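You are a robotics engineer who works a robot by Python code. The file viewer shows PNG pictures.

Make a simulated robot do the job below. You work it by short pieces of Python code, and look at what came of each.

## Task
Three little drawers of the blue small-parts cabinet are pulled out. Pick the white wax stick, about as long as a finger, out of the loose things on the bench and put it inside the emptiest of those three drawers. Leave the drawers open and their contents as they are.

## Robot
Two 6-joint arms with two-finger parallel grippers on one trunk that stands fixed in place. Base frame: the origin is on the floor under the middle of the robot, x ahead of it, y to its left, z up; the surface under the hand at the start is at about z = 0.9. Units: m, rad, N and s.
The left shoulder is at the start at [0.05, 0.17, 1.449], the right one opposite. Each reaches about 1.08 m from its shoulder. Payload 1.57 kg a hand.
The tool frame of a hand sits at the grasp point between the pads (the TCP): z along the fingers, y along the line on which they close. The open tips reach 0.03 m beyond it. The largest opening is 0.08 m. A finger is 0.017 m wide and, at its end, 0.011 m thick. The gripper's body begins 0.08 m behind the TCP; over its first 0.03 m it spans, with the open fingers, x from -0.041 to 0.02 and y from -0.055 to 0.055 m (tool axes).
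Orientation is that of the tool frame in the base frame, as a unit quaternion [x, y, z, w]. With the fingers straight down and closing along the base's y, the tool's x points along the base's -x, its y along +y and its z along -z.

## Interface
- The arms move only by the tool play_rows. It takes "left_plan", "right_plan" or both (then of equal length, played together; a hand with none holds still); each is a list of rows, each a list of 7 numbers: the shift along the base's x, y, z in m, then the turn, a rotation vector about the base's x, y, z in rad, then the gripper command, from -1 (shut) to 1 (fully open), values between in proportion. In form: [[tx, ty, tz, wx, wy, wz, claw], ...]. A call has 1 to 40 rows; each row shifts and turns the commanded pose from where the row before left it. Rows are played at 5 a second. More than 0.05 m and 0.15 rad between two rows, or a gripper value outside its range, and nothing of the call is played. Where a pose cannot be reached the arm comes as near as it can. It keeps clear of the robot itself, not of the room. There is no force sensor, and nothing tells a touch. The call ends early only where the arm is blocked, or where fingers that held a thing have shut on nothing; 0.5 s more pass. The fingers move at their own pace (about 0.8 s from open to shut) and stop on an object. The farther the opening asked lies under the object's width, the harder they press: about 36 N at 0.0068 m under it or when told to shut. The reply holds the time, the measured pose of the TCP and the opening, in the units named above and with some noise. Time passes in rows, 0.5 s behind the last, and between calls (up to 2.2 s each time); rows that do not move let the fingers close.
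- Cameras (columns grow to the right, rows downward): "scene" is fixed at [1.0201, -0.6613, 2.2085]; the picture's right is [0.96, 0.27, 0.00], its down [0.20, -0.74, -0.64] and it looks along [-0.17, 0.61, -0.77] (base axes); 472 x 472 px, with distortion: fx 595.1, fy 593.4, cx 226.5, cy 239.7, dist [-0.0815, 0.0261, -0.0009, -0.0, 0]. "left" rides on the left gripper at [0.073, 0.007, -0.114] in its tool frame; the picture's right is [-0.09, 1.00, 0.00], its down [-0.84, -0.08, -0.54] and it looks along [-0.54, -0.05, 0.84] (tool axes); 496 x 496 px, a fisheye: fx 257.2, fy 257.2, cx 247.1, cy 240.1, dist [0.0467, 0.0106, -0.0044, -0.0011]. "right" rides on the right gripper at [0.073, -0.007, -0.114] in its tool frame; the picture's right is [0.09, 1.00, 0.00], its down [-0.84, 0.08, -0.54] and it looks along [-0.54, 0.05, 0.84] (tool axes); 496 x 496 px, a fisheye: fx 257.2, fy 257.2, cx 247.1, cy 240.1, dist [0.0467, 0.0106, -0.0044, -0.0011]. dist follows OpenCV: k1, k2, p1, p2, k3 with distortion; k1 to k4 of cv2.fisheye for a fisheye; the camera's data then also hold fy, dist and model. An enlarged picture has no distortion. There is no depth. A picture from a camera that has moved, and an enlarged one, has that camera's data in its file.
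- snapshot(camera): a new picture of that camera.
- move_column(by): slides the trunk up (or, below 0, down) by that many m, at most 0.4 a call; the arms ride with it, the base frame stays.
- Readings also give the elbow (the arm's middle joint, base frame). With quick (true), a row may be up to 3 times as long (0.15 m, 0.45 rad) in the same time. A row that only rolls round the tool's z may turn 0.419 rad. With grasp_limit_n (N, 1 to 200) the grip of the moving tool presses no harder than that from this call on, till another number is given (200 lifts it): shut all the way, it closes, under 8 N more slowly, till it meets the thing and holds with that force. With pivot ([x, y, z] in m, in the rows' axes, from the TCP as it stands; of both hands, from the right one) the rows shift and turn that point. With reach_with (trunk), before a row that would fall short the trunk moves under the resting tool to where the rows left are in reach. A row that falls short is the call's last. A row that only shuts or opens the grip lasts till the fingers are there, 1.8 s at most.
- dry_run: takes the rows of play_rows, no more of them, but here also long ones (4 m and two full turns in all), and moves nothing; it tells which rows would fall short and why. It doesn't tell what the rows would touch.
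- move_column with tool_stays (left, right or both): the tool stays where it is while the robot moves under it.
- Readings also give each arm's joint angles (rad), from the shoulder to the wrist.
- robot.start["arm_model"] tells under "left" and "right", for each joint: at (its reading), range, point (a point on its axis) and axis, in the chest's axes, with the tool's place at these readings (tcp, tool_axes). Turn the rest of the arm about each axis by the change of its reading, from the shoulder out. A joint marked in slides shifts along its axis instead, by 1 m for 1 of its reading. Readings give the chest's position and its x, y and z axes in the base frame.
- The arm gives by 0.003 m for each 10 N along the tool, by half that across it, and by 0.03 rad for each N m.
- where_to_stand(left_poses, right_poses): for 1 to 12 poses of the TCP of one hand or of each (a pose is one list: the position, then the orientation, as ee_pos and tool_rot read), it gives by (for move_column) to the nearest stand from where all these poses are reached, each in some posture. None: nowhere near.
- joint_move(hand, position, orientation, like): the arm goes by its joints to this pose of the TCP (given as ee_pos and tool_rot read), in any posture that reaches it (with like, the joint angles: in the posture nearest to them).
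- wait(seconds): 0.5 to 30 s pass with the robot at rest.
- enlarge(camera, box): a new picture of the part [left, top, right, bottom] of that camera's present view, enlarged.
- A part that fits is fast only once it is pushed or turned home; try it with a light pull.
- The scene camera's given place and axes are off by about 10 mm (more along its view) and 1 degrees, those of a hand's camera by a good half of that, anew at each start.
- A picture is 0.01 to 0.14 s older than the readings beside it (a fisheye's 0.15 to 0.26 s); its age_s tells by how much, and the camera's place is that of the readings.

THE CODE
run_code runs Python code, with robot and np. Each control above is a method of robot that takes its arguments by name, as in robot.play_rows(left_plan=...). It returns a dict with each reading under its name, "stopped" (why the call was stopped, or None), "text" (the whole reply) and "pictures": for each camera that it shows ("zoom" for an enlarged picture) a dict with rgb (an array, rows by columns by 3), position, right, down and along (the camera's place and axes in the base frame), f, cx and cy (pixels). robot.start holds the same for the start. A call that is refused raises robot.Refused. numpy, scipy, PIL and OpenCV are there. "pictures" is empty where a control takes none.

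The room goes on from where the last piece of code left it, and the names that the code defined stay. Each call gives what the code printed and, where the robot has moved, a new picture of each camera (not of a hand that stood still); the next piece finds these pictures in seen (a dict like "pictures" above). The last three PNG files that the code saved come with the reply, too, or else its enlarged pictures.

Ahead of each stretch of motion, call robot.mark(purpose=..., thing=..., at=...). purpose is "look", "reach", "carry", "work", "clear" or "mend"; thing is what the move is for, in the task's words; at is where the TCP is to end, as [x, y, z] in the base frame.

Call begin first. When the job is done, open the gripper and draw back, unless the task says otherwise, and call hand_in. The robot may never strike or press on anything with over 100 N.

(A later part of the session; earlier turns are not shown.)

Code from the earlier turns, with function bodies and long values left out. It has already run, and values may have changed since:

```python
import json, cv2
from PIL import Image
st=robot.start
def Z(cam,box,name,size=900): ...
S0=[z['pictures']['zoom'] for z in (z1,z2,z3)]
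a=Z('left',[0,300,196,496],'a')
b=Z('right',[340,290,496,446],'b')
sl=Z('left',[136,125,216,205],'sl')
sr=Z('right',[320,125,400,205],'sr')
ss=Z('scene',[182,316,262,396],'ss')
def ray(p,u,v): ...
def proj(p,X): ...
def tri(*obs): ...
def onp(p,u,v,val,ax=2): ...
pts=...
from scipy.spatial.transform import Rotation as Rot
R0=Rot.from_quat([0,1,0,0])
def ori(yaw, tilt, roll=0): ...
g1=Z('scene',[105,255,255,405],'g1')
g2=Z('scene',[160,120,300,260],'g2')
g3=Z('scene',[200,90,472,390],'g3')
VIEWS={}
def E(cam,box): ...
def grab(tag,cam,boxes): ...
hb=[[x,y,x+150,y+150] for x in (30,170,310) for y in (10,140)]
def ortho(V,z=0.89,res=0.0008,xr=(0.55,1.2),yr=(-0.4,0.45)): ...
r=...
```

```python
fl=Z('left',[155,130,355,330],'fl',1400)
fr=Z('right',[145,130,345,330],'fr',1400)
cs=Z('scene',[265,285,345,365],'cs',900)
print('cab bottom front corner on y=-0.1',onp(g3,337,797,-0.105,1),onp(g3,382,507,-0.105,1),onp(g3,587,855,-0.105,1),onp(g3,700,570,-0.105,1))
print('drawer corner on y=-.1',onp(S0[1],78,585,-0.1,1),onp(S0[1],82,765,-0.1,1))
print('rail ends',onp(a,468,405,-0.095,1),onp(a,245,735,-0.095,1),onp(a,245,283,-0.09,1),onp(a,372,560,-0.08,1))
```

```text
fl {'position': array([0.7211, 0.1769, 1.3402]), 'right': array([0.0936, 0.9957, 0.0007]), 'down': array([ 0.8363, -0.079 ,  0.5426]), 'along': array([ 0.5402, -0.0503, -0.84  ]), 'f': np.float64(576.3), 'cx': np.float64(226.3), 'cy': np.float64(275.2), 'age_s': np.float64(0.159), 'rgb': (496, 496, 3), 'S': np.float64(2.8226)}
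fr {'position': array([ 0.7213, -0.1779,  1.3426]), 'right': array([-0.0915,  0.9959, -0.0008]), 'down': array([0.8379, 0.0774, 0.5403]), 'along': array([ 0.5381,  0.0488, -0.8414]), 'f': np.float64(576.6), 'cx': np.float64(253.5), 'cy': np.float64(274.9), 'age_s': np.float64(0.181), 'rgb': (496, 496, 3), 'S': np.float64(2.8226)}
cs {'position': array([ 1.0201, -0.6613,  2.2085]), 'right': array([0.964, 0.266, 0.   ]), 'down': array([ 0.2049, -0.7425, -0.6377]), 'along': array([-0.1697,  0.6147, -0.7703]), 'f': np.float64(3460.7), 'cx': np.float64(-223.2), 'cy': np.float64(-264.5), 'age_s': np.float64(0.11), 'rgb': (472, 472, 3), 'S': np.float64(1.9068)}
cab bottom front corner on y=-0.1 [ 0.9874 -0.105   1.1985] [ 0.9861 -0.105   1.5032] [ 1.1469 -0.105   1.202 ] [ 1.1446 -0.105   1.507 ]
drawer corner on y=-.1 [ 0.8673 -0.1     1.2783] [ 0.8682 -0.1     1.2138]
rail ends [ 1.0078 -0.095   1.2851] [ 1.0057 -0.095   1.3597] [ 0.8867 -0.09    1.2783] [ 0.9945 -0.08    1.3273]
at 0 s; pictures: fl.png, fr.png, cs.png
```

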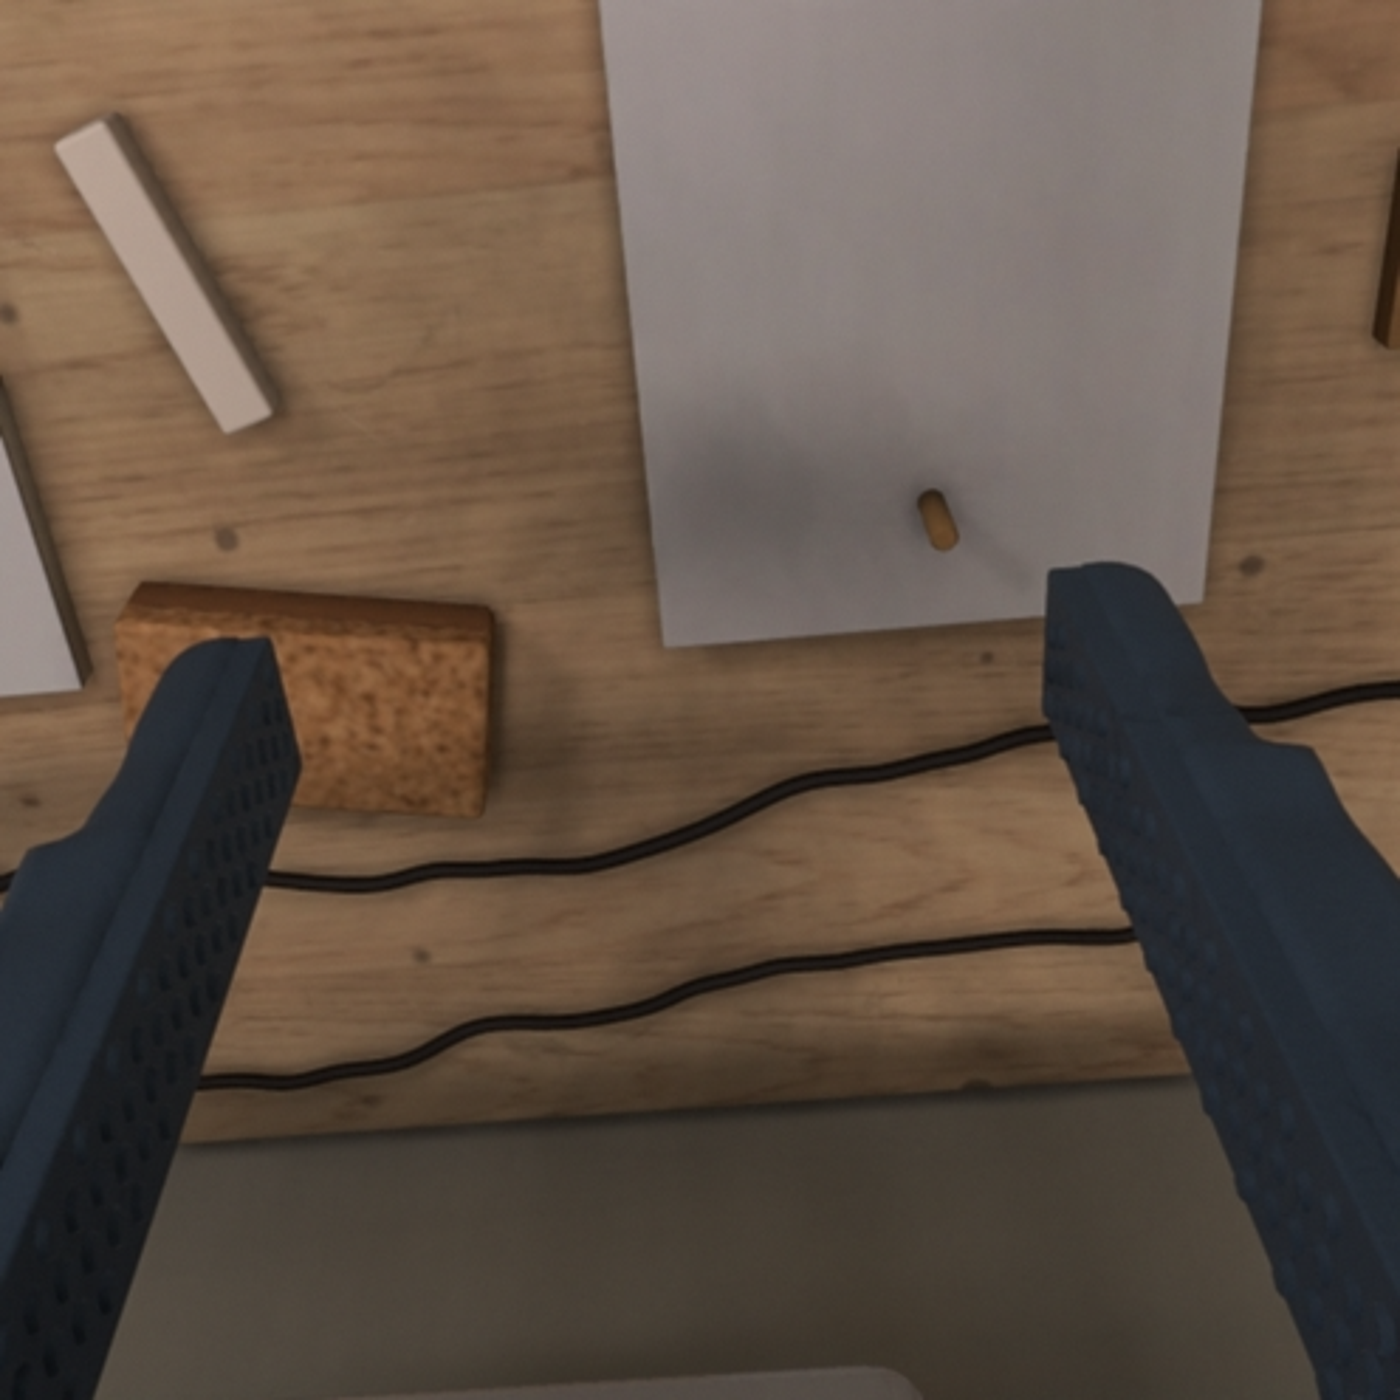

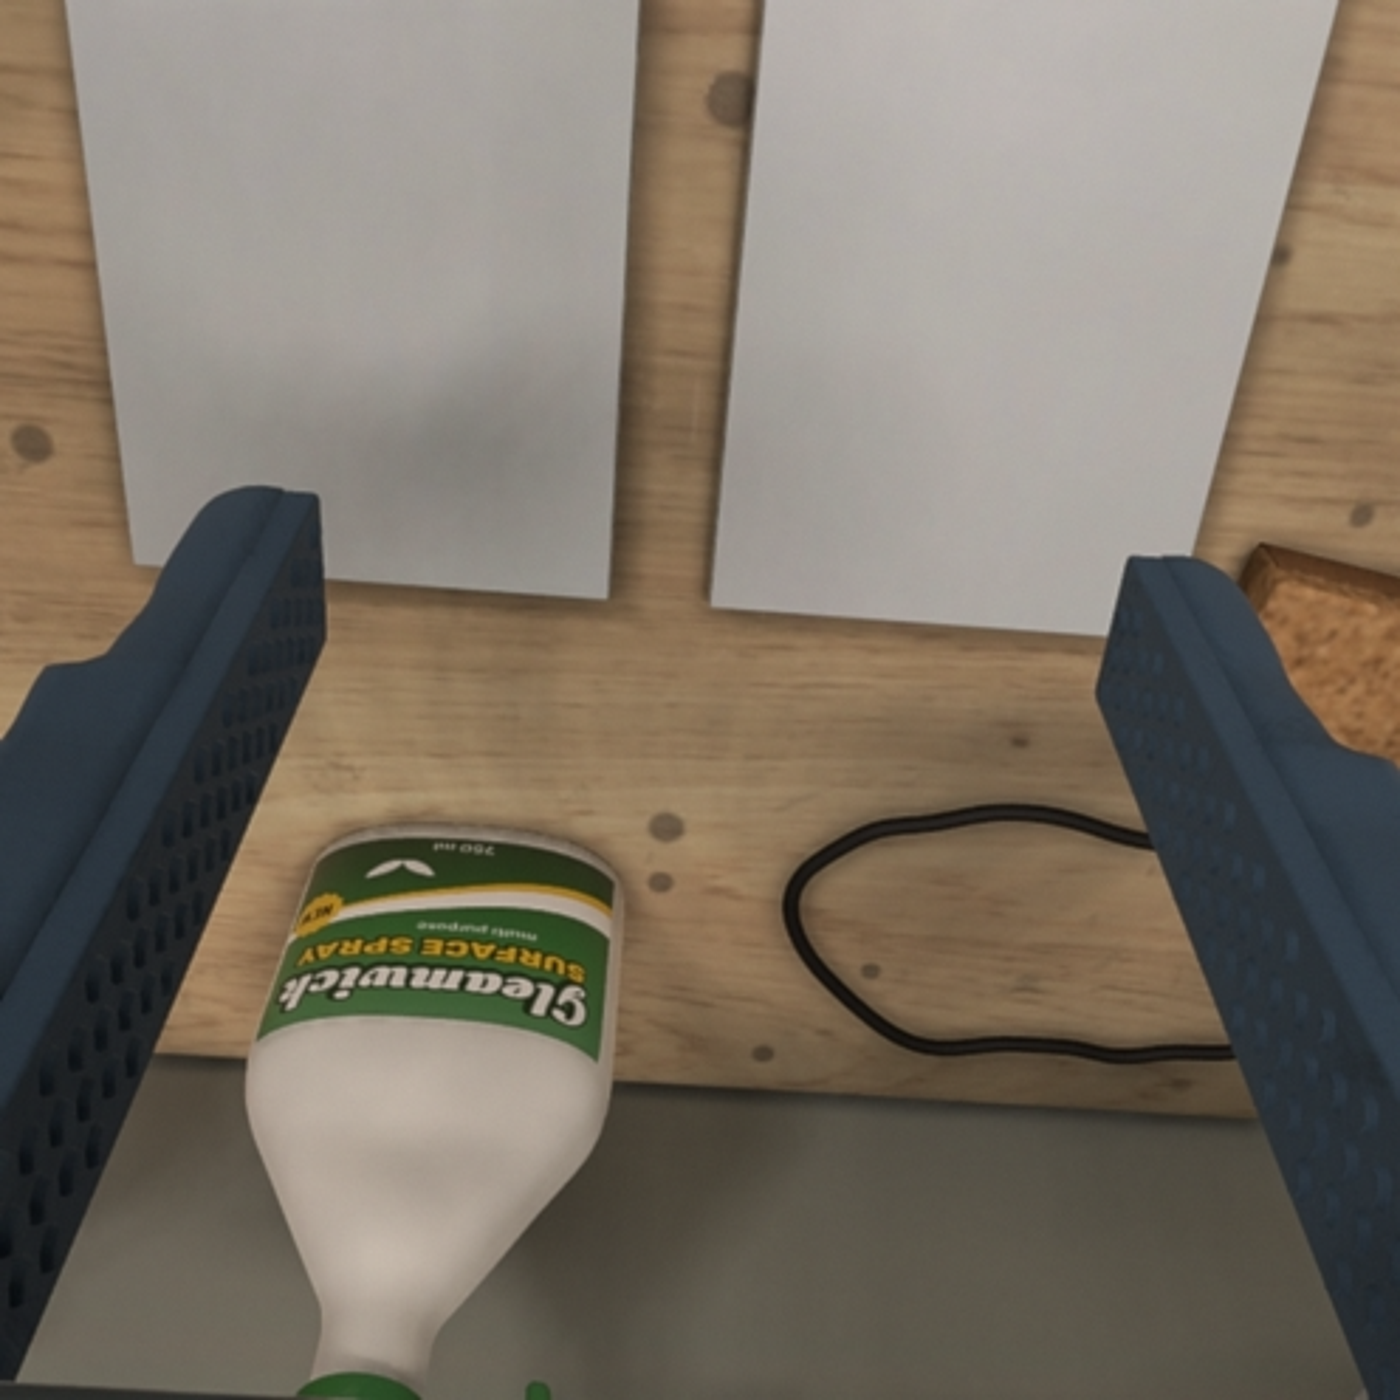

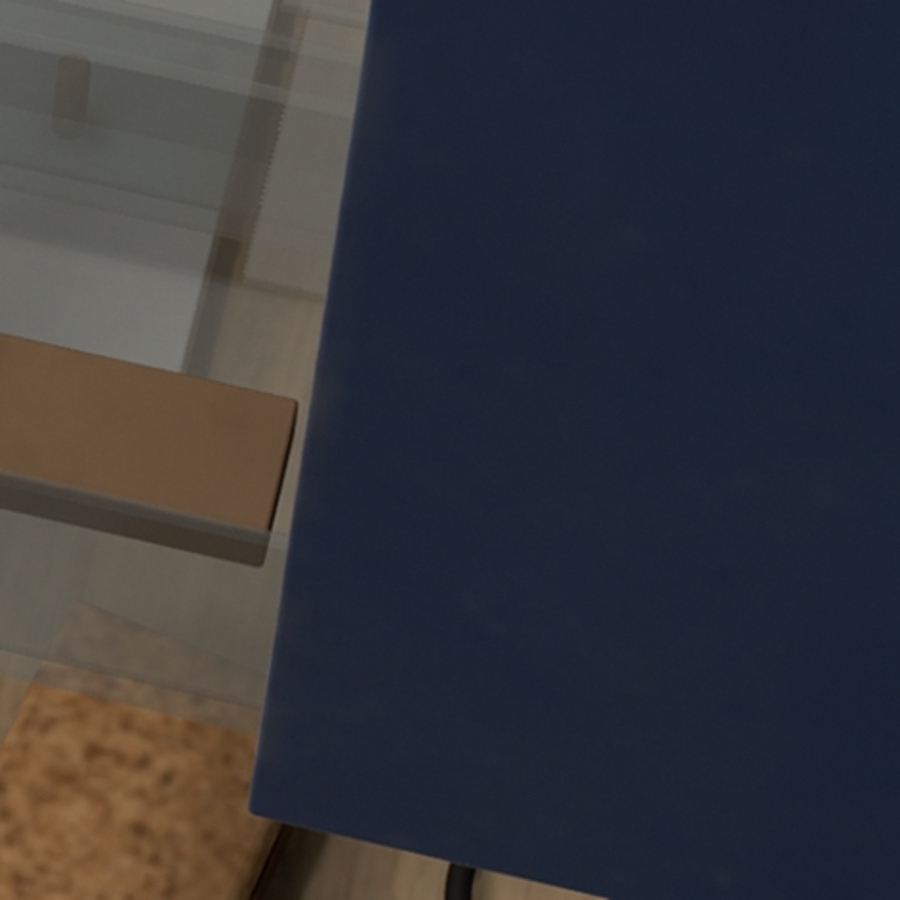

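```python
from scipy.optimize import least_squares
def camR(p):
    M=np.stack([p['right'],p['down'],p['along']],1);U,_,Vt=np.linalg.svd(M);return U@Vt
def hp(im):
    g=np.log(cv2.cvtColor(im,cv2.COLOR_RGB2GRAY).astype('f4')+10)
    return cv2.GaussianBlur(g,(0,0),1.0)-cv2.GaussianBlur(g,(0,0),6)
def woodmask(im):
    h=cv2.cvtColor(cv2.GaussianBlur(im,(0,0),1.5),cv2.COLOR_RGB2HSV)
    return ((h[...,0]>8)&(h[...,0]<22)&(h[...,1]>55)&(h[...,1]<135)&(h[...,2]>70)).astype('u1')
def match(tags,z=0.89,res=0.0008,xr=(0.55,1.2),yr=(-0.4,0.45),h=16,sr_=30,thr=0.72,n=150):
    O={t:ortho(VIEWS[t],z,res,xr,yr) for t in tags};H={t:hp(O[t]) for t in tags}
    M={t:cv2.erode(woodmask(O[t]),np.ones((2*h+7,2*h+7))) for t in tags}
    t0=tags[0]
    c=cv2.goodFeaturesToTrack(H[t0],n,0.005,18,mask=M[t0],blockSize=9)
    out=[]
    for u,v in c[:,0].astype(int):
        if min(u,v)<h+sr_ or u>H[t0].shape[1]-h-sr_-1 or v>H[t0].shape[0]-h-sr_-1: continue
        T=H[t0][v-h:v+h+1,u-h:u+h+1];tr={t0:(u,v)}
        for t in tags[1:]:
            C=cv2.matchTemplate(H[t][v-h-sr_:v+h+sr_+1,u-h-sr_:u+h+sr_+1],T,cv2.TM_CCOEFF_NORMED)
            j,i=np.unravel_index(C.argmax(),C.shape)
            if C[j,i]<thr or min(i,j)==0 or max(i,j)==2*sr_ or not M[t][v+j-sr_,u+i-sr_]: continue
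            di=.5*(C[j,i-1]-C[j,i+1])/(C[j,i-1]-2*C[j,i]+C[j,i+1]);dj=.5*(C[j-1,i]-C[j+1,i])/(C[j-1,i]-2*C[j,i]+C[j+1,i])
            tr[t]=(u+i+di-sr_,v+j+dj-sr_)
        if len(tr)>1:
            ob=[]
            for t,(uu,vv) in tr.items():
                d=np.array([xr[0]+vv*res,yr[0]+uu*res,z])-VIEWS[t]['full']['position']
                ob.append((t,d/np.linalg.norm(d)))
            out.append(ob)
    return out
BENCH=match(['L0','R0','S0'])+match(['R0','S0'])
print(len(BENCH),sum(len(o)==3 for o in BENCH))
def ob(tag,p,u,v): return (tag,ray(p,u,v)[1])
FREE={k:[ob(t,*x) for t,x in zip(['L0','R0','S0'],o)] for k,o in pts.items() if 'knot' not in k}
FREE['d1 top -y']=[ob('L0',a,245,283),ob('S0',S0[1],82,590)]
FREE['d1 top +y']=[ob('L0',a,492,271),ob('S0',S0[1],195,225)]
FREE['d2 top +y']=[ob('R0',b,725,268),ob('S0',S0[2],157,452)]
FREE['h1 -y']=[ob('L0',a,328,175),ob('S0',S0[1],12,572)]
FREE['h2 -y']=[ob('R0',b,447,172),ob('S0',S0[1],143,175)]
FREE['h3 -y']=[ob('R0',b,702,188),ob('S0',S0[2],110,415)]
TOOL={'L0':(np.array(st['left_ee_pos']),Rot.from_quat(st['left_tool_rot'])),'R0':(np.array(st['right_ee_pos']),Rot.from_quat(st['right_tool_rot']))}
FING=[(ob('L0',fl,269,638),'L0',(1,-.04)),(ob('L0',fl,302,768),'L0',(-1,-.04)),(ob('L0',fl,1048,570),'L0',(1,.04)),(ob('L0',fl,1042,708),'L0',(-1,.04)),
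(ob('R0',fr,319,494),'R0',(1,-.04)),(ob('R0',fr,327,638),'R0',(-1,-.04)),(ob('R0',fr,1128,556),'R0',(1,.04)),(ob('R0',fr,1095,692),'R0',(-1,.04))]
# fingertip outer end middles seen from the scene camera
KNOWN=[(ob('S0',g1,385,840),'R0',(0,-0.049,0.029)),(ob('S0',g2,380,878),'L0',(0,-0.049,0.029))]
CAMS=['left','right','scene']
def BA(verbose=True):
    tags=list(VIEWS);R_={t:camR(VIEWS[t]['full']) for t in tags}
    def poses(x):
        P={}
        for i,t in enumerate(tags):
            c=CAMS.index(VIEWS[t]['cam']);e=x[6*c:6*c+6]+(x[21+6*i:27+6*i] if c<2 else 0)
            P[t]=(VIEWS[t]['full']['position']+R_[t]@e[3:],R_[t]@Rot.from_rotvec(e[:3]).as_matrix()@R_[t].T)
        return P
    def tri_(P,o):
        A=np.zeros((3,3));B=np.zeros(3)
        for t,d in o:
            d=P[t][1]@d;M=np.eye(3)-np.outer(d,d);A+=M;B+=M@P[t][0]
        return np.linalg.solve(A,B)
    def f(x):
        P=poses(x);r=[];zb=0.89+x[18]
        for o in BENCH:
            Q=[]
            for t,d in o:
                d=P[t][1]@d;Q.append((P[t][0]+d*(zb-P[t][0][2])/d[2])[:2])
            Q=np.array(Q);e=(Q-Q.mean(0)).ravel()/0.0004;r.append(np.sign(e)*np.sqrt(np.log1p(e*e/4)*4))
        for k,o in FREE.items():
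            X=tri_(P,o)
            for t,d in o:
                e=np.cross(X-P[t][0],P[t][1]@d)/0.001;r.append(np.sign(e)*np.sqrt(np.log1p(e*e/4)*4))
        for (t,d),tt,(s,y) in FING:
            X=TOOL[tt][0]+TOOL[tt][1].apply([s*(0.0075+x[19]),y,0.029+x[20]]);r.append(np.cross(X-P[t][0],P[t][1]@d)/0.001)
        for (t,d),tt,q in KNOWN:
            X=TOOL[tt][0]+TOOL[tt][1].apply(q);r.append(np.cross(X-P[t][0],P[t][1]@d)/0.0015)
        r.append(x[:18]/np.array([.008]*3+[.004]*3+[.008]*3+[.004]*3+[.014]*3+[.008,.008,.015]))
        r.append(x[18:21]/np.array([.03,.001,.0012]))
        r.append(x[21:]/np.tile([.002]*3+[.0007]*3,len(tags)))
        return np.concatenate(r)
    s=least_squares(f,np.zeros(21+6*len(tags)),x_scale=0.005)
    P=poses(s.x);sd=np.sqrt(np.diag(np.linalg.inv(s.jac.T@s.jac)))
    if verbose:
        print('cost',s.cost,len(s.fun));print(s.x[:18].reshape(3,6));print('sd',sd[:18].reshape(3,6));print('bench',0.89+s.x[18],sd[18],s.x[19:21])
        for k,o in FREE.items():
            X=tri_(P,o);print(k,X,[round(float(np.linalg.norm(np.cross(X-P[t][0],P[t][1]@d))),4) for t,d in o])
    return s.x,P,{k:tri_(P,o) for k,o in FREE.items()}
XB,PB,PT=BA()
```

```text
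93 10
cost 86.1249552940993 533
[[ 0.0038 -0.0055  0.0042 -0.0017 -0.0031 -0.0135]
 [-0.0042 -0.0037  0.0114  0.0003  0.0003 -0.0057]
 [ 0.0127  0.0034  0.0081  0.0044  0.0004 -0.0003]]
sd [[0.0022 0.0024 0.0026 0.0009 0.001  0.0014]
 [0.0022 0.0024 0.0026 0.0009 0.001  0.0014]
 [0.0021 0.0021 0.0019 0.0026 0.003  0.0029]]
bench 0.8985555313067941 0.0014318277098262877 [ 0.0005 -0.0005]
near-right [0.7831 0.0175 0.9131] [0.0002, 0.0001, 0.0001]
near-left [0.7786 0.0319 0.9133] [0.0001, 0.0003, 0.0003]
far-right [0.8636 0.0431 0.9134] [0.0001, 0.0001, 0.0001]
far-left [0.8588 0.0577 0.9136] [0.0002, 0.0004, 0.0003]
d1 top -y [ 0.8726 -0.0898  1.2887] [0.0002, 0.0002]
d1 top +y [ 0.8726 -0.0033  1.288 ] [0.0006, 0.0006]
d2 top +y [0.8715 0.0919 1.2885] [0.0003, 0.0003]
h1 -y [ 0.8544 -0.0744  1.2642] [0.0002, 0.0002]
h2 -y [0.8585 0.0147 1.2698] [0.0036, 0.0036]
h3 -y [0.8603 0.1096 1.2705] [0.0049, 0.0049]
at 0 s; pictures: none, as the robot has not moved
```

```python
FREE.pop('h2 -y');FREE.pop('h3 -y')
XB,PB,PT=BA()
def seg(p,q,n=25): return np.linspace(p,q,n)
def poly(P,n=25): return np.concatenate([seg(P[i],P[(i+1)%len(P)],n) for i in range(len(P))])
def boxd(P,x0,x1,z0,z1):
    dx=np.maximum(x0-P[:,0],P[:,0]-x1);dz=np.maximum(z0-P[:,1],P[:,1]-z1)
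    return (np.hypot(np.maximum(dx,0),np.maximum(dz,0))+np.minimum(np.maximum(dx,dz),0)).min()
def shape(th,thg,off,stick=True):
    t=np.radians(th);az=np.array([np.sin(t),-np.cos(t)]);ax=np.array([-np.cos(t),-np.sin(t)])
    B=lambda x0,x1,z0,z1:poly([x0*ax+z0*az,x1*ax+z0*az,x1*ax+z1*az,x0*ax+z1*az],40)
    P=[B(-.0085,.0085,0,.03),B(-.011,.011,-.08,0.01),B(-.041,.02,-.11,-.08),B(-.065,.04,-.15,-.10),B(.055,.105,-.15,-.10)]
    if stick:
        ph=np.radians(th-thg);u=np.array([np.cos(ph),np.sin(ph)]);w=np.array([-np.sin(ph),np.cos(ph)])
        c=.03*az+off*u+(.0075-.002-.0085*np.sin(np.radians(thg)))*w
        P.append(poly([c-.042*u-.0075*w,c+.042*u-.0075*w,c+.042*u+.0075*w,c-.042*u+.0075*w],40))
    return np.concatenate(P),az
def clear(P,xf=0.872,zr=1.288,xc=0.992):
    return min(boxd(P,xf,xf+.003,zr-.065,zr),boxd(P,xf-.018,xf,zr-.026,zr-.022),boxd(P,xc,1.2,zr+.002,1.52),*[boxd(P,xc-.018,xc,zr-.026+k*.074,zr-.022+k*.074) for k in (1,2,3)])
for thg in (30,35):
  for off in (-0.01,0,0.01,0.02):
    o=[]
    for th in (62,58,54,50,46,42,38,35,30):
        if th<thg: continue
        P,az=shape(th,thg,off);z=1.457-.22*np.cos(np.radians(th))
        xs=np.arange(.88,.97,.002);cl=[clear(P+[x,z]) for x in xs];i=np.argmax(cl);o.append(f'{th}:{xs[i]:.3f}/{cl[i]*1e3:.0f}')
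    print(thg,off,o)
```

```text
cost 64.62123582513064 521
[[ 0.0037 -0.005   0.004  -0.0018 -0.0034 -0.0127]
 [-0.0043 -0.0033  0.0113  0.      0.0001 -0.0047]
 [ 0.009   0.0051  0.0076  0.0021 -0.0048 -0.0005]]
sd [[0.0022 0.0024 0.0026 0.0009 0.001  0.0014]
 [0.0022 0.0024 0.0026 0.0009 0.001  0.0014]
 [0.0022 0.0021 0.0019 0.0027 0.0031 0.0029]]
bench 0.8974719278888725 0.001448294841427029 [ 0.0005 -0.0002]
near-right [0.7835 0.0176 0.9121] [0.0003, 0.0001, 0.0002]
near-left [0.7789 0.0319 0.9123] [0.0002, 0.0002, 0.0004]
far-right [0.864  0.0432 0.9124] [0.0001, 0.0001, 0.0]
far-left [0.8592 0.0578 0.9125] [0.0002, 0.0004, 0.0003]
d1 top -y [ 0.872  -0.0883  1.2881] [0.0003, 0.0003]
d1 top +y [ 0.8719 -0.0021  1.2876] [0.0005, 0.0005]
d2 top +y [0.8715 0.0926 1.2879] [0.0011, 0.0011]
h1 -y [ 0.8539 -0.0731  1.2638] [0.0, 0.0]
30 -0.01 ['62:0.898/21', '58:0.904/13', '54:0.912/13', '50:0.920/16', '46:0.922/16', '42:0.926/17', '38:0.930/21', '35:0.938/27', '30:0.944/32']
30 0 ['62:0.888/25', '58:0.894/15', '54:0.902/12', '50:0.910/16', '46:0.912/16', '42:0.916/17', '38:0.920/20', '35:0.928/26', '30:0.940/35']
30 0.01 ['62:0.880/30', '58:0.882/17', '54:0.890/13', '50:0.900/15', '46:0.902/15', '42:0.906/16', '38:0.914/17', '35:0.928/25', '30:0.940/35']
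30 0.02 ['62:0.880/29', '58:0.880/14', '54:0.880/12', '50:0.888/13', '46:0.894/14', '42:0.900/11', '38:0.910/13', '35:0.926/24', '30:0.940/35']
35 -0.01 ['62:0.880/24', '58:0.880/14', '54:0.912/13', '50:0.920/16', '46:0.922/16', '42:0.926/17', '38:0.932/23', '35:0.940/30']
35 0 ['62:0.880/26', '58:0.892/15', '54:0.900/12', '50:0.910/16', '46:0.912/16', '42:0.914/16', '38:0.922/22', '35:0.934/30']
35 0.01 ['62:0.880/25', '58:0.880/18', '54:0.890/12', '50:0.900/16', '46:0.902/16', '42:0.906/16', '38:0.918/20', '35:0.934/30']
35 0.02 ['62:0.880/23', '58:0.880/9', '54:0.880/12', '50:0.890/16', '46:0.894/14', '42:0.900/11', '38:0.918/19', '35:0.934/30']
at 0 s; pictures: none, as the robot has not moved
```

```python
LW=0.2215
def pose(r,h): return np.array(r[h+'_ee_pos']),Rot.from_quat(r[h+'_tool_rot'])
def rows_from(p0,R0_,seq):
    # seq: (xy, R, claw); height follows from the wrist staying level
    zw=p0[2]-LW*R0_.apply([0,0,1])[2];out=[];p,R=p0,R0_
    for xy,Rn,cl in seq:
        pn=np.array([xy[0],xy[1],zw+LW*Rn.apply([0,0,1])[2]])
        out.append([*map(float,pn-p),*map(float,(Rn*R.inv()).as_rotvec()),float(cl)]);p,R=pn,Rn
    return out,p
def ease(n): s=np.arange(1,n+1)/n;return 3*s**2-2*s**3
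def line(p0,R0_,xy,R1,n,c0,c1):
    w=(R1*R0_.inv()).as_rotvec()
    return [(p0[:2]+s*(np.array(xy)-p0[:2]),Rot.from_rotvec(s*w)*R0_,c0+s*(c1-c0)) for s in ease(n)]
pl,Rl=pose(st,'left');pr,Rr=pose(st,'right')
Rg=ori(17.8,30)
LP,el=rows_from(pl,Rl,line(pl,Rl,(0.810,0.034),Rg,12,1,0))
RP,er=rows_from(pr,Rr,line(pr,Rr,pr[:2],ori(0,55),12,1,1))
print(el,er,np.abs(np.array(RP)).max(0))
print(robot.dry_run(left_plan=LP,right_plan=RP)['text'])
```

```text
[0.81   0.034  1.2566] [ 0.793  -0.1716  1.3218] [0.     0.     0.0152 0.     0.1194 0.     1.    ]
every row is in reach
at 0 s; pictures: scene
```

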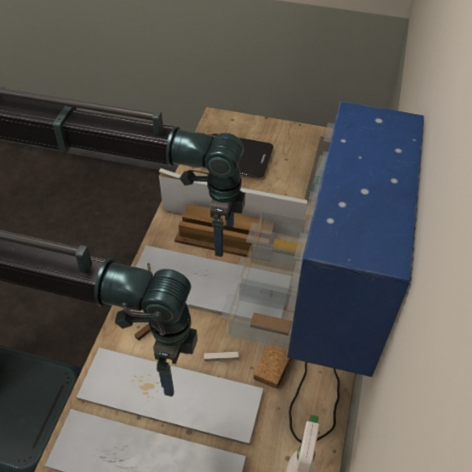

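```python
robot.mark(purpose='reach',thing='white wax stick',at=[0.810,0.034,0.931])
r1=robot.play_rows(left_plan=LP,right_plan=RP);print(r1['text'])
```

```text
t: 3.8
left_ee_pos: [0.8095, 0.0339, 1.2563]
left_tool_rot: [-0.148, 0.954, 0.04, 0.257]
left_gripper_width: 0.0398
left_joint angles: [-0.255, 0.0, 0.11, 0.166, -0.302, -1.133, 0.63]
left_elbow: [0.6082, 0.0254, 1.4473]
right_ee_pos: [0.7913, -0.1702, 1.3224]
right_tool_rot: [0.001, 0.885, -0.001, 0.465]
right_gripper_width: 0.0797
right_joint angles: [0.0, 0.0, 0.058, 0.101, -0.002, -0.602, 0.002]
right_elbow: [0.5109, -0.1694, 1.4488]
left joints allow a turn about the tool's z of: [3.491, -2.269]
right joints allow a turn about the tool's z of: [2.967, -2.967]
trunk travel left (down, up): [-0.954, 0.016]
chest position: [0.0032, -0.0011, 1.4482]
chest axes: [[1.0, 0.0, -0.0014], [0.0, 1.0, 0.0003], [0.0014, -0.0003, 1.0]]
at 4 s; pictures: scene, right, left
```

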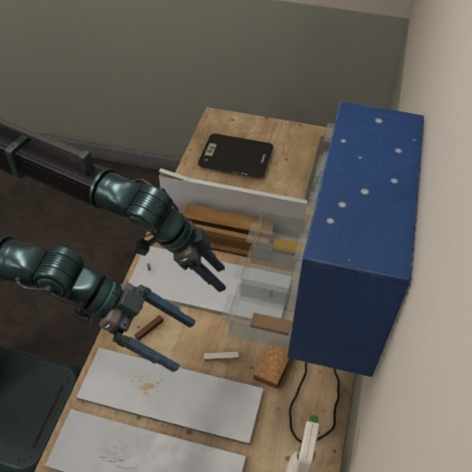

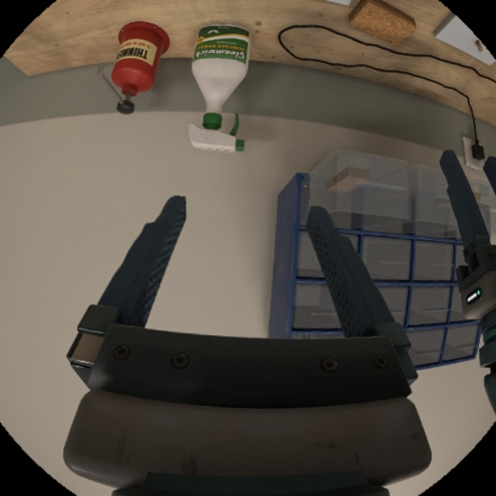

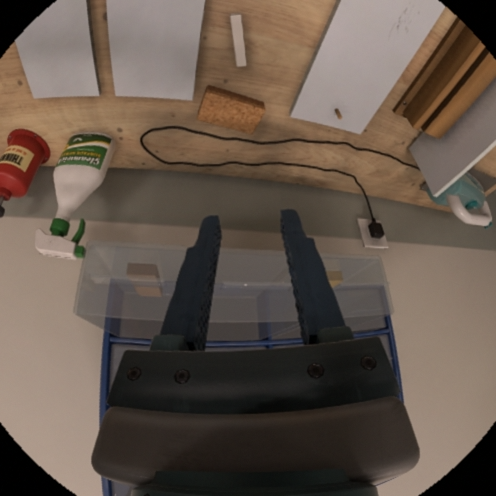

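```python
hb1=[[x,0,x+150,150] for x in (30,120,210,310)]+[[x,90,x+150,240] for x in (30,170,310)]
grab('L1','left',hb1);grab('R1','right',[[x,0,x+130,130] for x in (130,240,350)])
TOOL['L1']=pose(r1,'left');TOOL['R1']=pose(r1,'right')
l1a=Z('left',[65,215,215,365],'l1a',1200)
l1b=Z('left',[195,190,405,400],'l1b',1400)
r1a=Z('right',[285,115,465,295],'r1a',1400)
```

```text
l1a {'position': array([0.6942, 0.0035, 1.3195]), 'right': array([-0.2267,  0.9728,  0.0487]), 'down': array([0.4551, 0.0615, 0.8883]), 'along': array([ 0.8611,  0.2235, -0.4567]), 'f': np.float64(640.6), 'cx': np.float64(576.2), 'cy': np.float64(86.7), 'age_s': np.float64(0.184), 'rgb': (496, 496, 3), 'S': np.float64(2.4194)}
l1b {'position': array([0.6942, 0.0035, 1.3195]), 'right': array([-0.2267,  0.9728,  0.0487]), 'down': array([0.4551, 0.0615, 0.8883]), 'along': array([ 0.8611,  0.2235, -0.4567]), 'f': np.float64(486.4), 'cx': np.float64(112.2), 'cy': np.float64(107.4), 'age_s': np.float64(0.184), 'rgb': (496, 496, 3), 'S': np.float64(2.8226)}
r1a {'position': array([ 0.658 , -0.1776,  1.3273]), 'right': array([-0.0497,  0.9959, -0.0767]), 'down': array([0.0271, 0.078 , 0.9966]), 'along': array([ 0.9984,  0.0474, -0.0309]), 'f': np.float64(484.2), 'cx': np.float64(-72.5), 'cy': np.float64(344.6), 'age_s': np.float64(0.172), 'rgb': (496, 496, 3), 'S': np.float64(2.8226)}
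at 4 s; pictures: l1a.png, l1b.png, r1a.png
```

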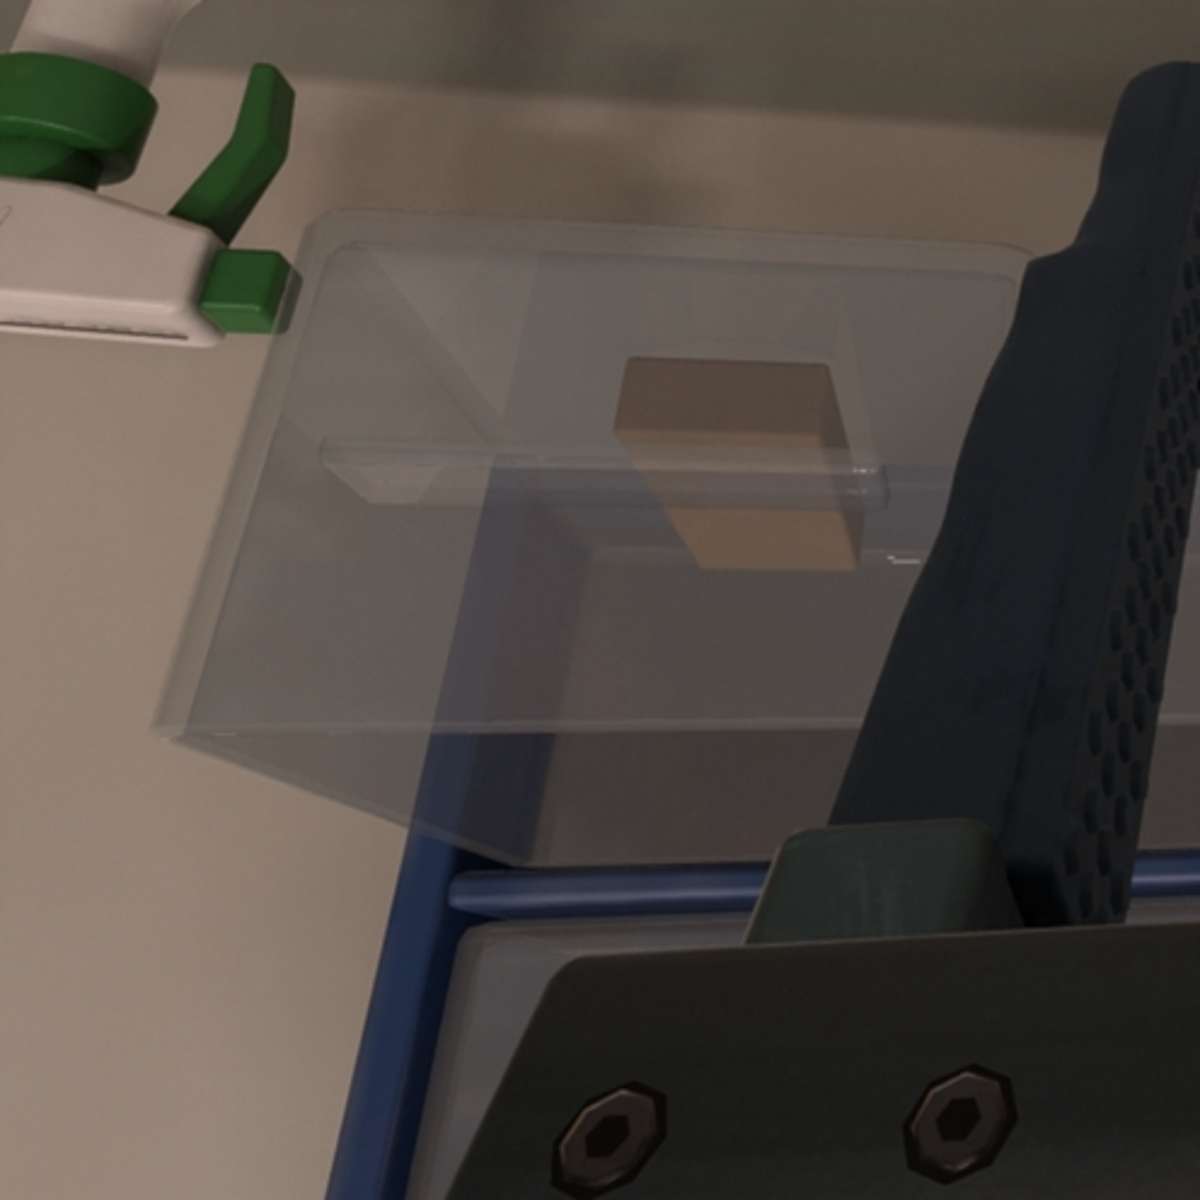

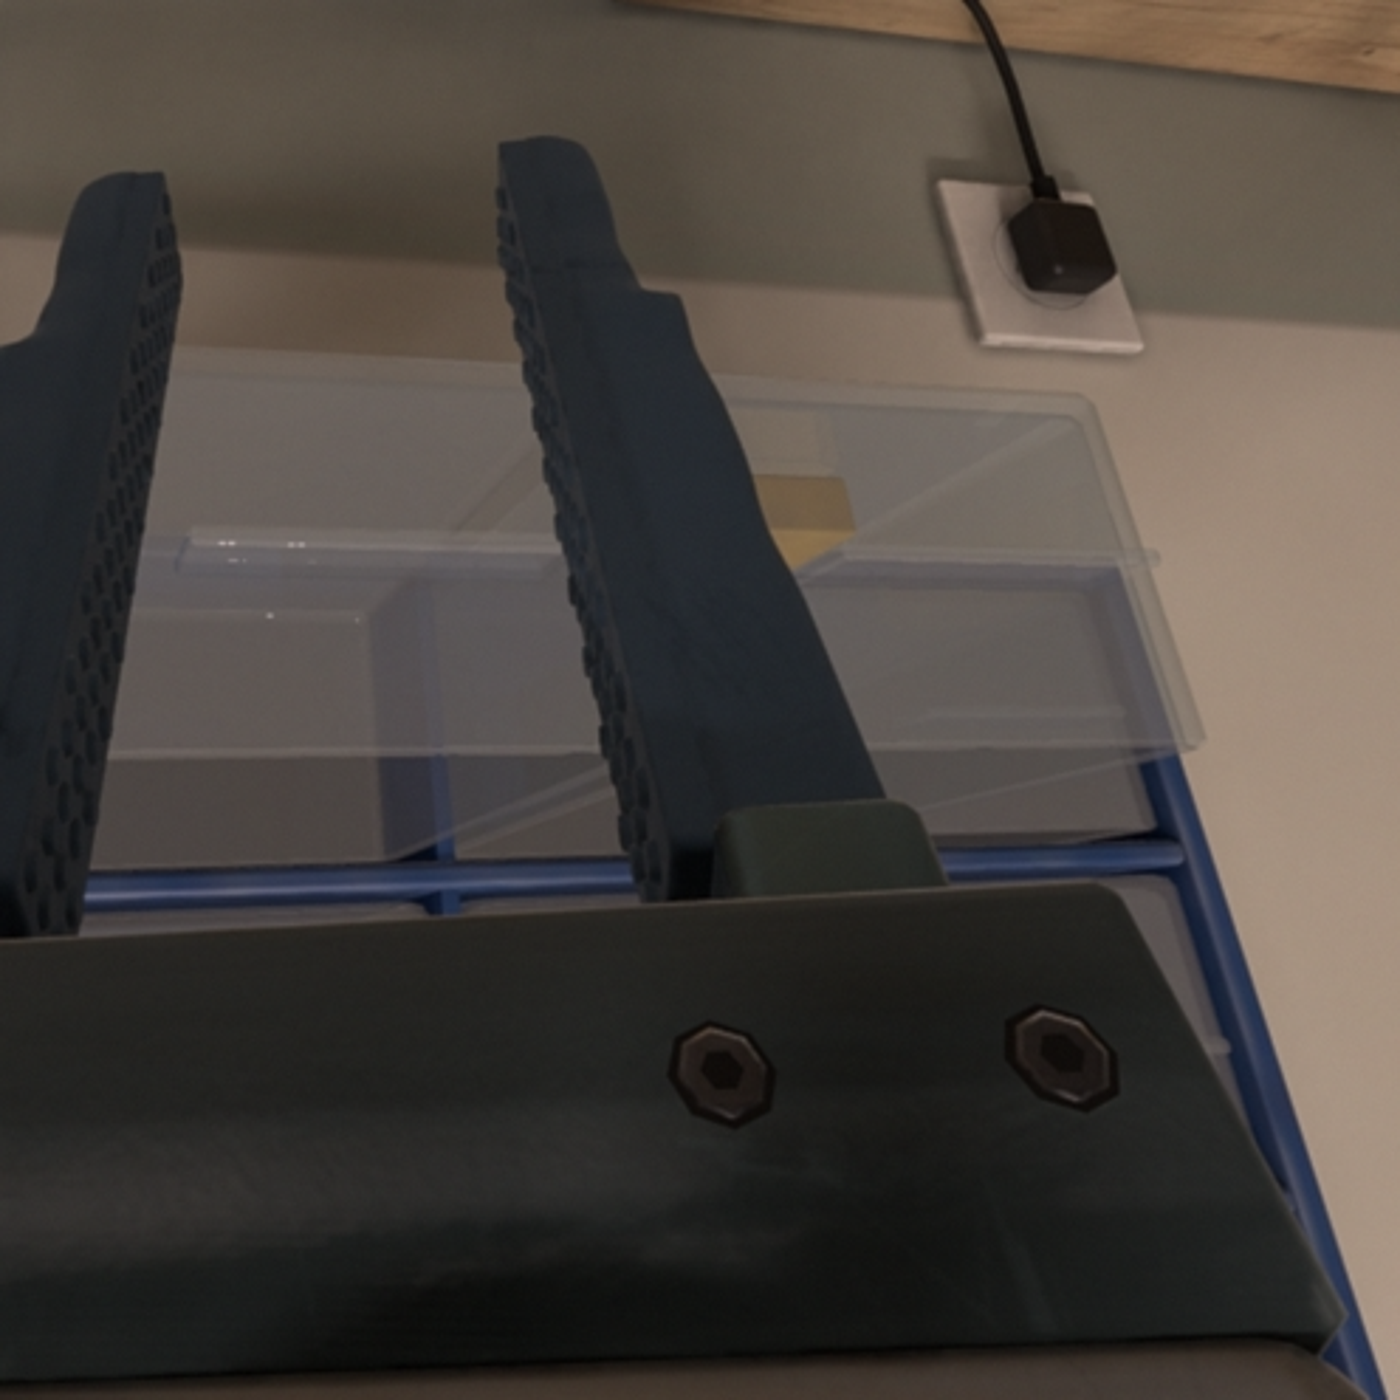

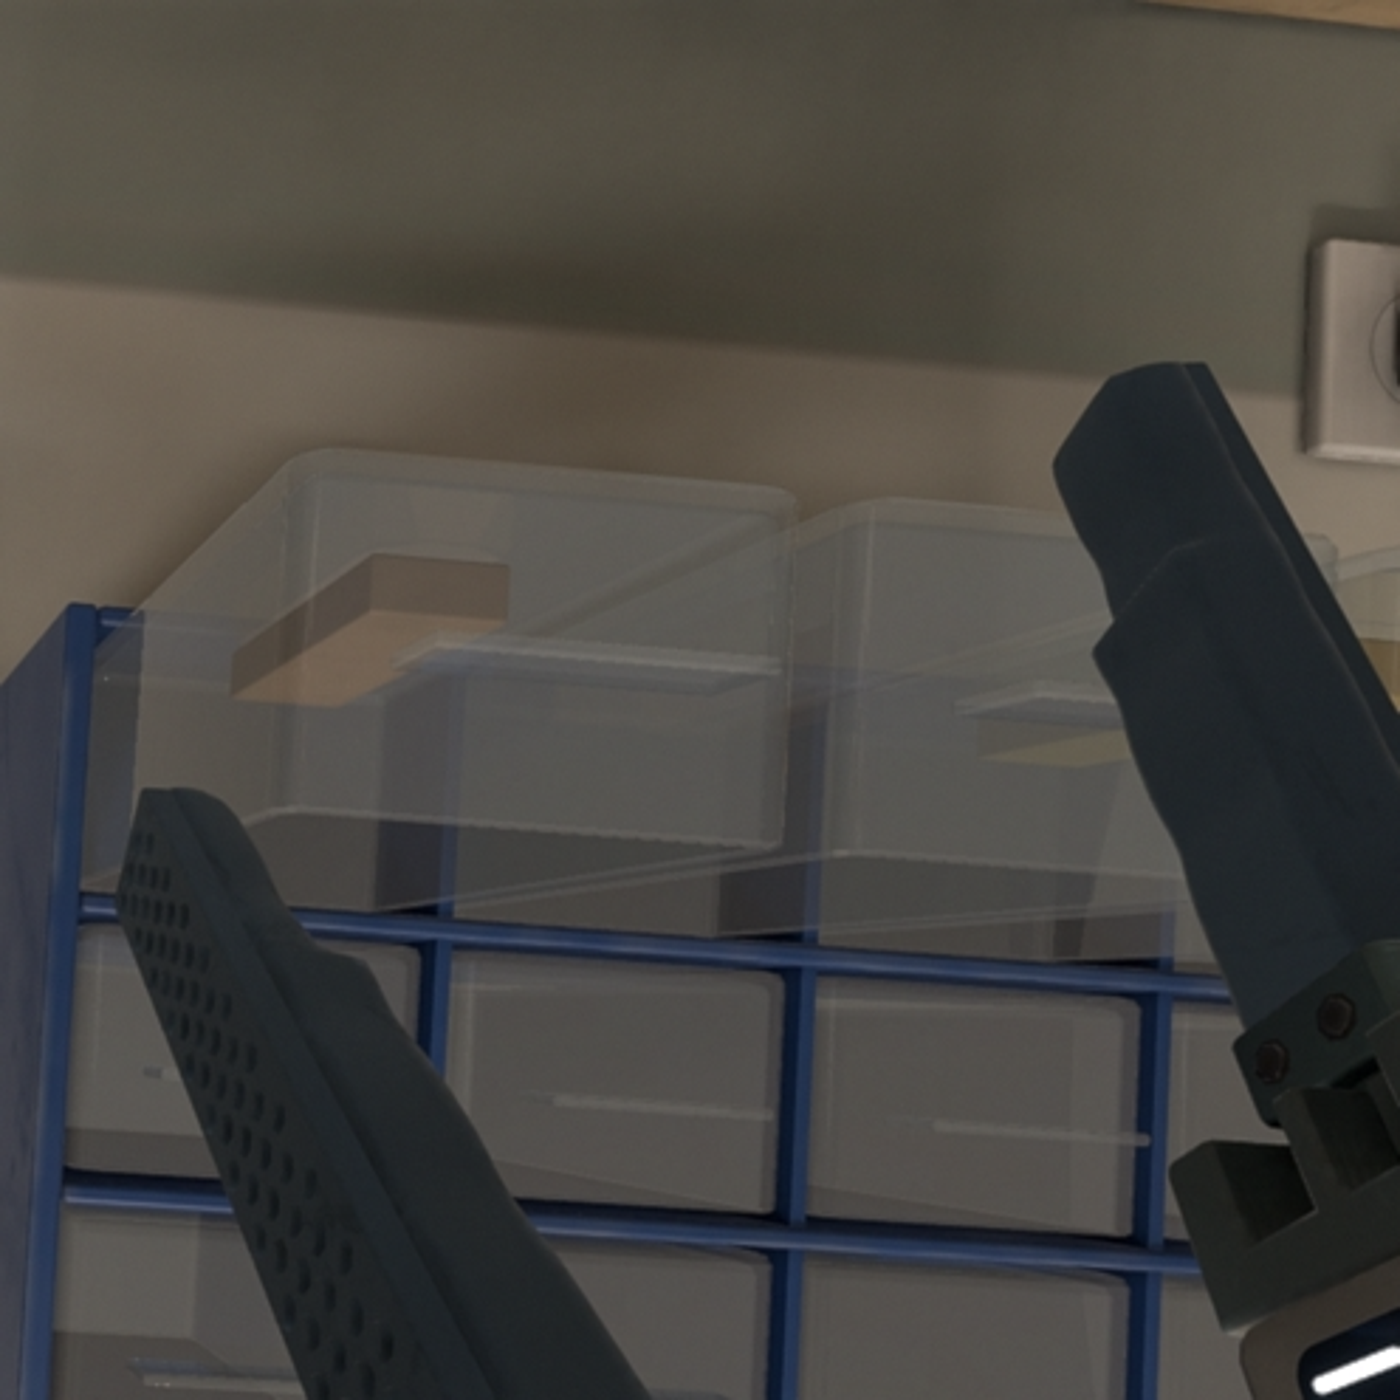

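```python
BENCH=match(['L0','R0','S0','L1','R1'],z=0.898)+match(['R0','S0','L1','R1'],z=0.898)+match(['L1','R1'],z=0.898,n=40)
from collections import Counter
print(Counter(t for o in BENCH for t,_ in o))
FREE['d1 top -y']+= [ob('L1',l1a,160,728)]
FREE['h1 -y']+=[ob('L1',l1a,319,452),ob('R1',r1a,432,646)]
FREE['h1 +y']=[ob('L1',l1a,878,470),ob('R1',r1a,780,673),ob('S0',S0[1],87,341)]
FREE['h2 -y']=[ob('L1',l1b,189,544),ob('R1',r1a,1030,696),ob('S0',S0[1],143,175)]
FREE['h3 +y']=[ob('L1',l1b,1161,561),ob('S0',S0[2],172,226)]
FREE['d1 top +y']+=[ob('R1',r1a,780,847)]
FREE['d3 top +y']=[ob('L1',l1b,1204,745),ob('S0',S0[2],272,114)]
FREE['brown near -y']=[ob('L1',l1a,613,430),ob('R1',r1a,370,609),ob('S0',S0[1],303,636)]
FREE['brown near +y']=[ob('L1',l1a,822,435),ob('R1',r1a,508,620),ob('S0',S0[1],338,521)]
FREE['brown far -y']=[ob('L1',l1a,700,569),ob('R1',r1a,231,699),ob('S0',S0[1],686,722)]
FREE['brown far +y']=[ob('L1',l1a,857,570),ob('R1',r1a,346,707),ob('S0',S0[1],712,605)]
FREE['brown near -y bottom']=[ob('L1',l1a,627,356),ob('R1',r1a,372,553),ob('S0',S0[1],302,668)]
FREE['rail1 -y']=[ob('L1',l1a,449,892),ob('R1',r1a,80,906),ob('L0',a,466,405)]
FREE['rail1 +y']=[ob('L1',l1b,1185,851),ob('R0',b,882,410)]
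FREE['rail2 -y']=[ob('R1',r1a,64,1192),ob('L0',a,243,738)]
FREE['rail1 div2']=[ob('L1',l1b,448,878),ob('R1',r1a,809,955),ob('R0',b,481,403)]
FREE['socket']=[ob('L1',l1b,940,180),ob('R1',r1a,1325,240)]
FING+=[(ob('L1',l1b,163,172),'L1',(1,-.0199)),(ob('L1',l1b,499,143),'L1',(1,.0199)),(ob('R1',r1a,141,788),'R1',(1,.04)),(ob('R1',r1a,115,897),'R1',(-1,.04))]
KNOWN+=[(ob('R1',r1a,1205,363),'L1',(0.008,-0.0199,0.029))]
XB,PB,PT=BA()
s1=Z('left',[198,0,278,80],'s1')
```

```text
Counter({'L1': 181, 'R0': 174, 'R1': 148, 'L0': 96, 'S0': 25})
cost 187.63376892670001 1527
[[ 0.0033 -0.0054  0.0021 -0.0017 -0.0036 -0.0149]
 [-0.0027 -0.0029  0.009   0.0001  0.0016 -0.008 ]
 [ 0.0111  0.0022  0.0058  0.0049 -0.0031  0.0003]]
sd [[0.0016 0.0019 0.0017 0.0006 0.0007 0.0008]
 [0.0016 0.0019 0.0016 0.0007 0.0007 0.0007]
 [0.0012 0.0016 0.0015 0.0022 0.0017 0.0024]]
bench 0.9003436168308305 0.0009235346753421232 [ 0.0003 -0.0011]
near-right [0.7826 0.0176 0.9149] [0.0003, 0.0002, 0.0001]
near-left [0.778  0.0319 0.9151] [0.0001, 0.0003, 0.0004]
far-right [0.8629 0.0434 0.9151] [0.0001, 0.0001, 0.0001]
far-left [0.8581 0.058  0.9153] [0.0002, 0.0004, 0.0004]
d1 top -y [ 0.872  -0.0887  1.2901] [0.0004, 0.0004, 0.0002]
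d1 top +y [ 0.872  -0.0028  1.2898] [0.0008, 0.0008, 0.0004]
d2 top +y [0.8705 0.0924 1.29  ] [0.0005, 0.0005]
h1 -y [ 0.854  -0.0738  1.2659] [0.0001, 0.0003, 0.0004, 0.0005]
h1 +y [ 0.8539 -0.0185  1.266 ] [0.0002, 0.0001, 0.0001]
h2 -y [0.8544 0.023  1.2663] [0.0002, 0.0002, 0.0002]
h3 +y [0.854  0.1754 1.2656] [0.0004, 0.0004]
d3 top +y [0.8716 0.1898 1.2905] [0.0003, 0.0003]
brown near -y [ 0.9076 -0.0598  1.2437] [0.0002, 0.0004, 0.0004]
brown near +y [ 0.908  -0.032   1.2434] [0.0002, 0.0002, 0.0001]
brown far -y [ 0.9822 -0.0597  1.2442] [0.0002, 0.0002, 0.0003]
brown far +y [ 0.9816 -0.0319  1.244 ] [0.0007, 0.001, 0.0005]
brown near -y bottom [ 0.9078 -0.0599  1.2325] [0.0001, 0.0003, 0.0004]
rail1 -y [ 0.9895 -0.0926  1.2971] [0.0003, 0.0005, 0.0003]
rail1 +y [0.9888 0.2911 1.2972] [0.0006, 0.0006]
rail2 -y [ 0.9888 -0.0924  1.37  ] [0.0005, 0.0005]
rail1 div2 [0.9919 0.0998 1.297 ] [0.0001, 0.0006, 0.0005]
socket [1.1485 0.4235 0.986 ] [0.0004, 0.0004]
s1 {'position': array([0.6942, 0.0035, 1.3195]), 'right': array([-0.2267,  0.9728,  0.0487]), 'down': array([0.4551, 0.0615, 0.8883]), 'along': array([ 0.8611,  0.2235, -0.4567]), 'f': np.float64(873.3), 'cx': np.float64(290.4), 'cy': np.float64(1107.8), 'age_s': np.float64(0.184), 'rgb': (496, 496, 3), 'S': np.float64(1.8145)}
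at 4 s; pictures: s1.png
```

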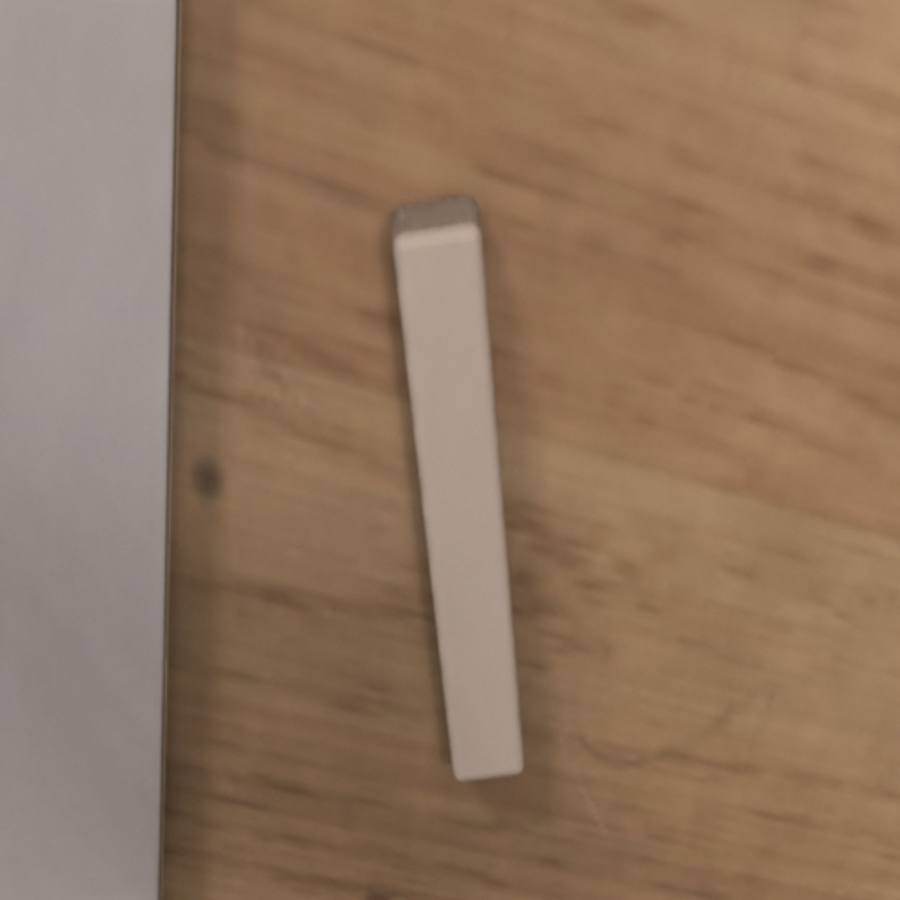

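```python
robot.mark(purpose='reach',thing='white wax stick',at=[0.810,0.034,0.9326])
r2=robot.move_column(by=-0.29);print(r2['text'])
```

```text
t: 7.4
left_ee_pos: [0.81, 0.0332, 0.9669]
left_tool_rot: [-0.148, 0.954, 0.04, 0.257]
left_gripper_width: 0.0398
left_joint angles: [-0.255, 0.0, 0.11, 0.166, -0.302, -1.133, 0.632]
left_elbow: [0.6096, 0.0255, 1.1615]
right_ee_pos: [0.7922, -0.1707, 1.0318]
right_tool_rot: [0.001, 0.885, -0.001, 0.465]
right_gripper_width: 0.0797
right_joint angles: [0.0, 0.0, 0.058, 0.101, -0.003, -0.604, 0.002]
right_elbow: [0.5077, -0.1702, 1.1612]
trunk travel left (down, up): [-0.664, 0.306]
chest position: [0.0025, -0.0004, 1.1595]
chest axes: [[1.0, 0.0, -0.0015], [0.0, 1.0, 0.0003], [0.0015, -0.0003, 1.0]]
at 7 s; pictures: scene, right, left
```

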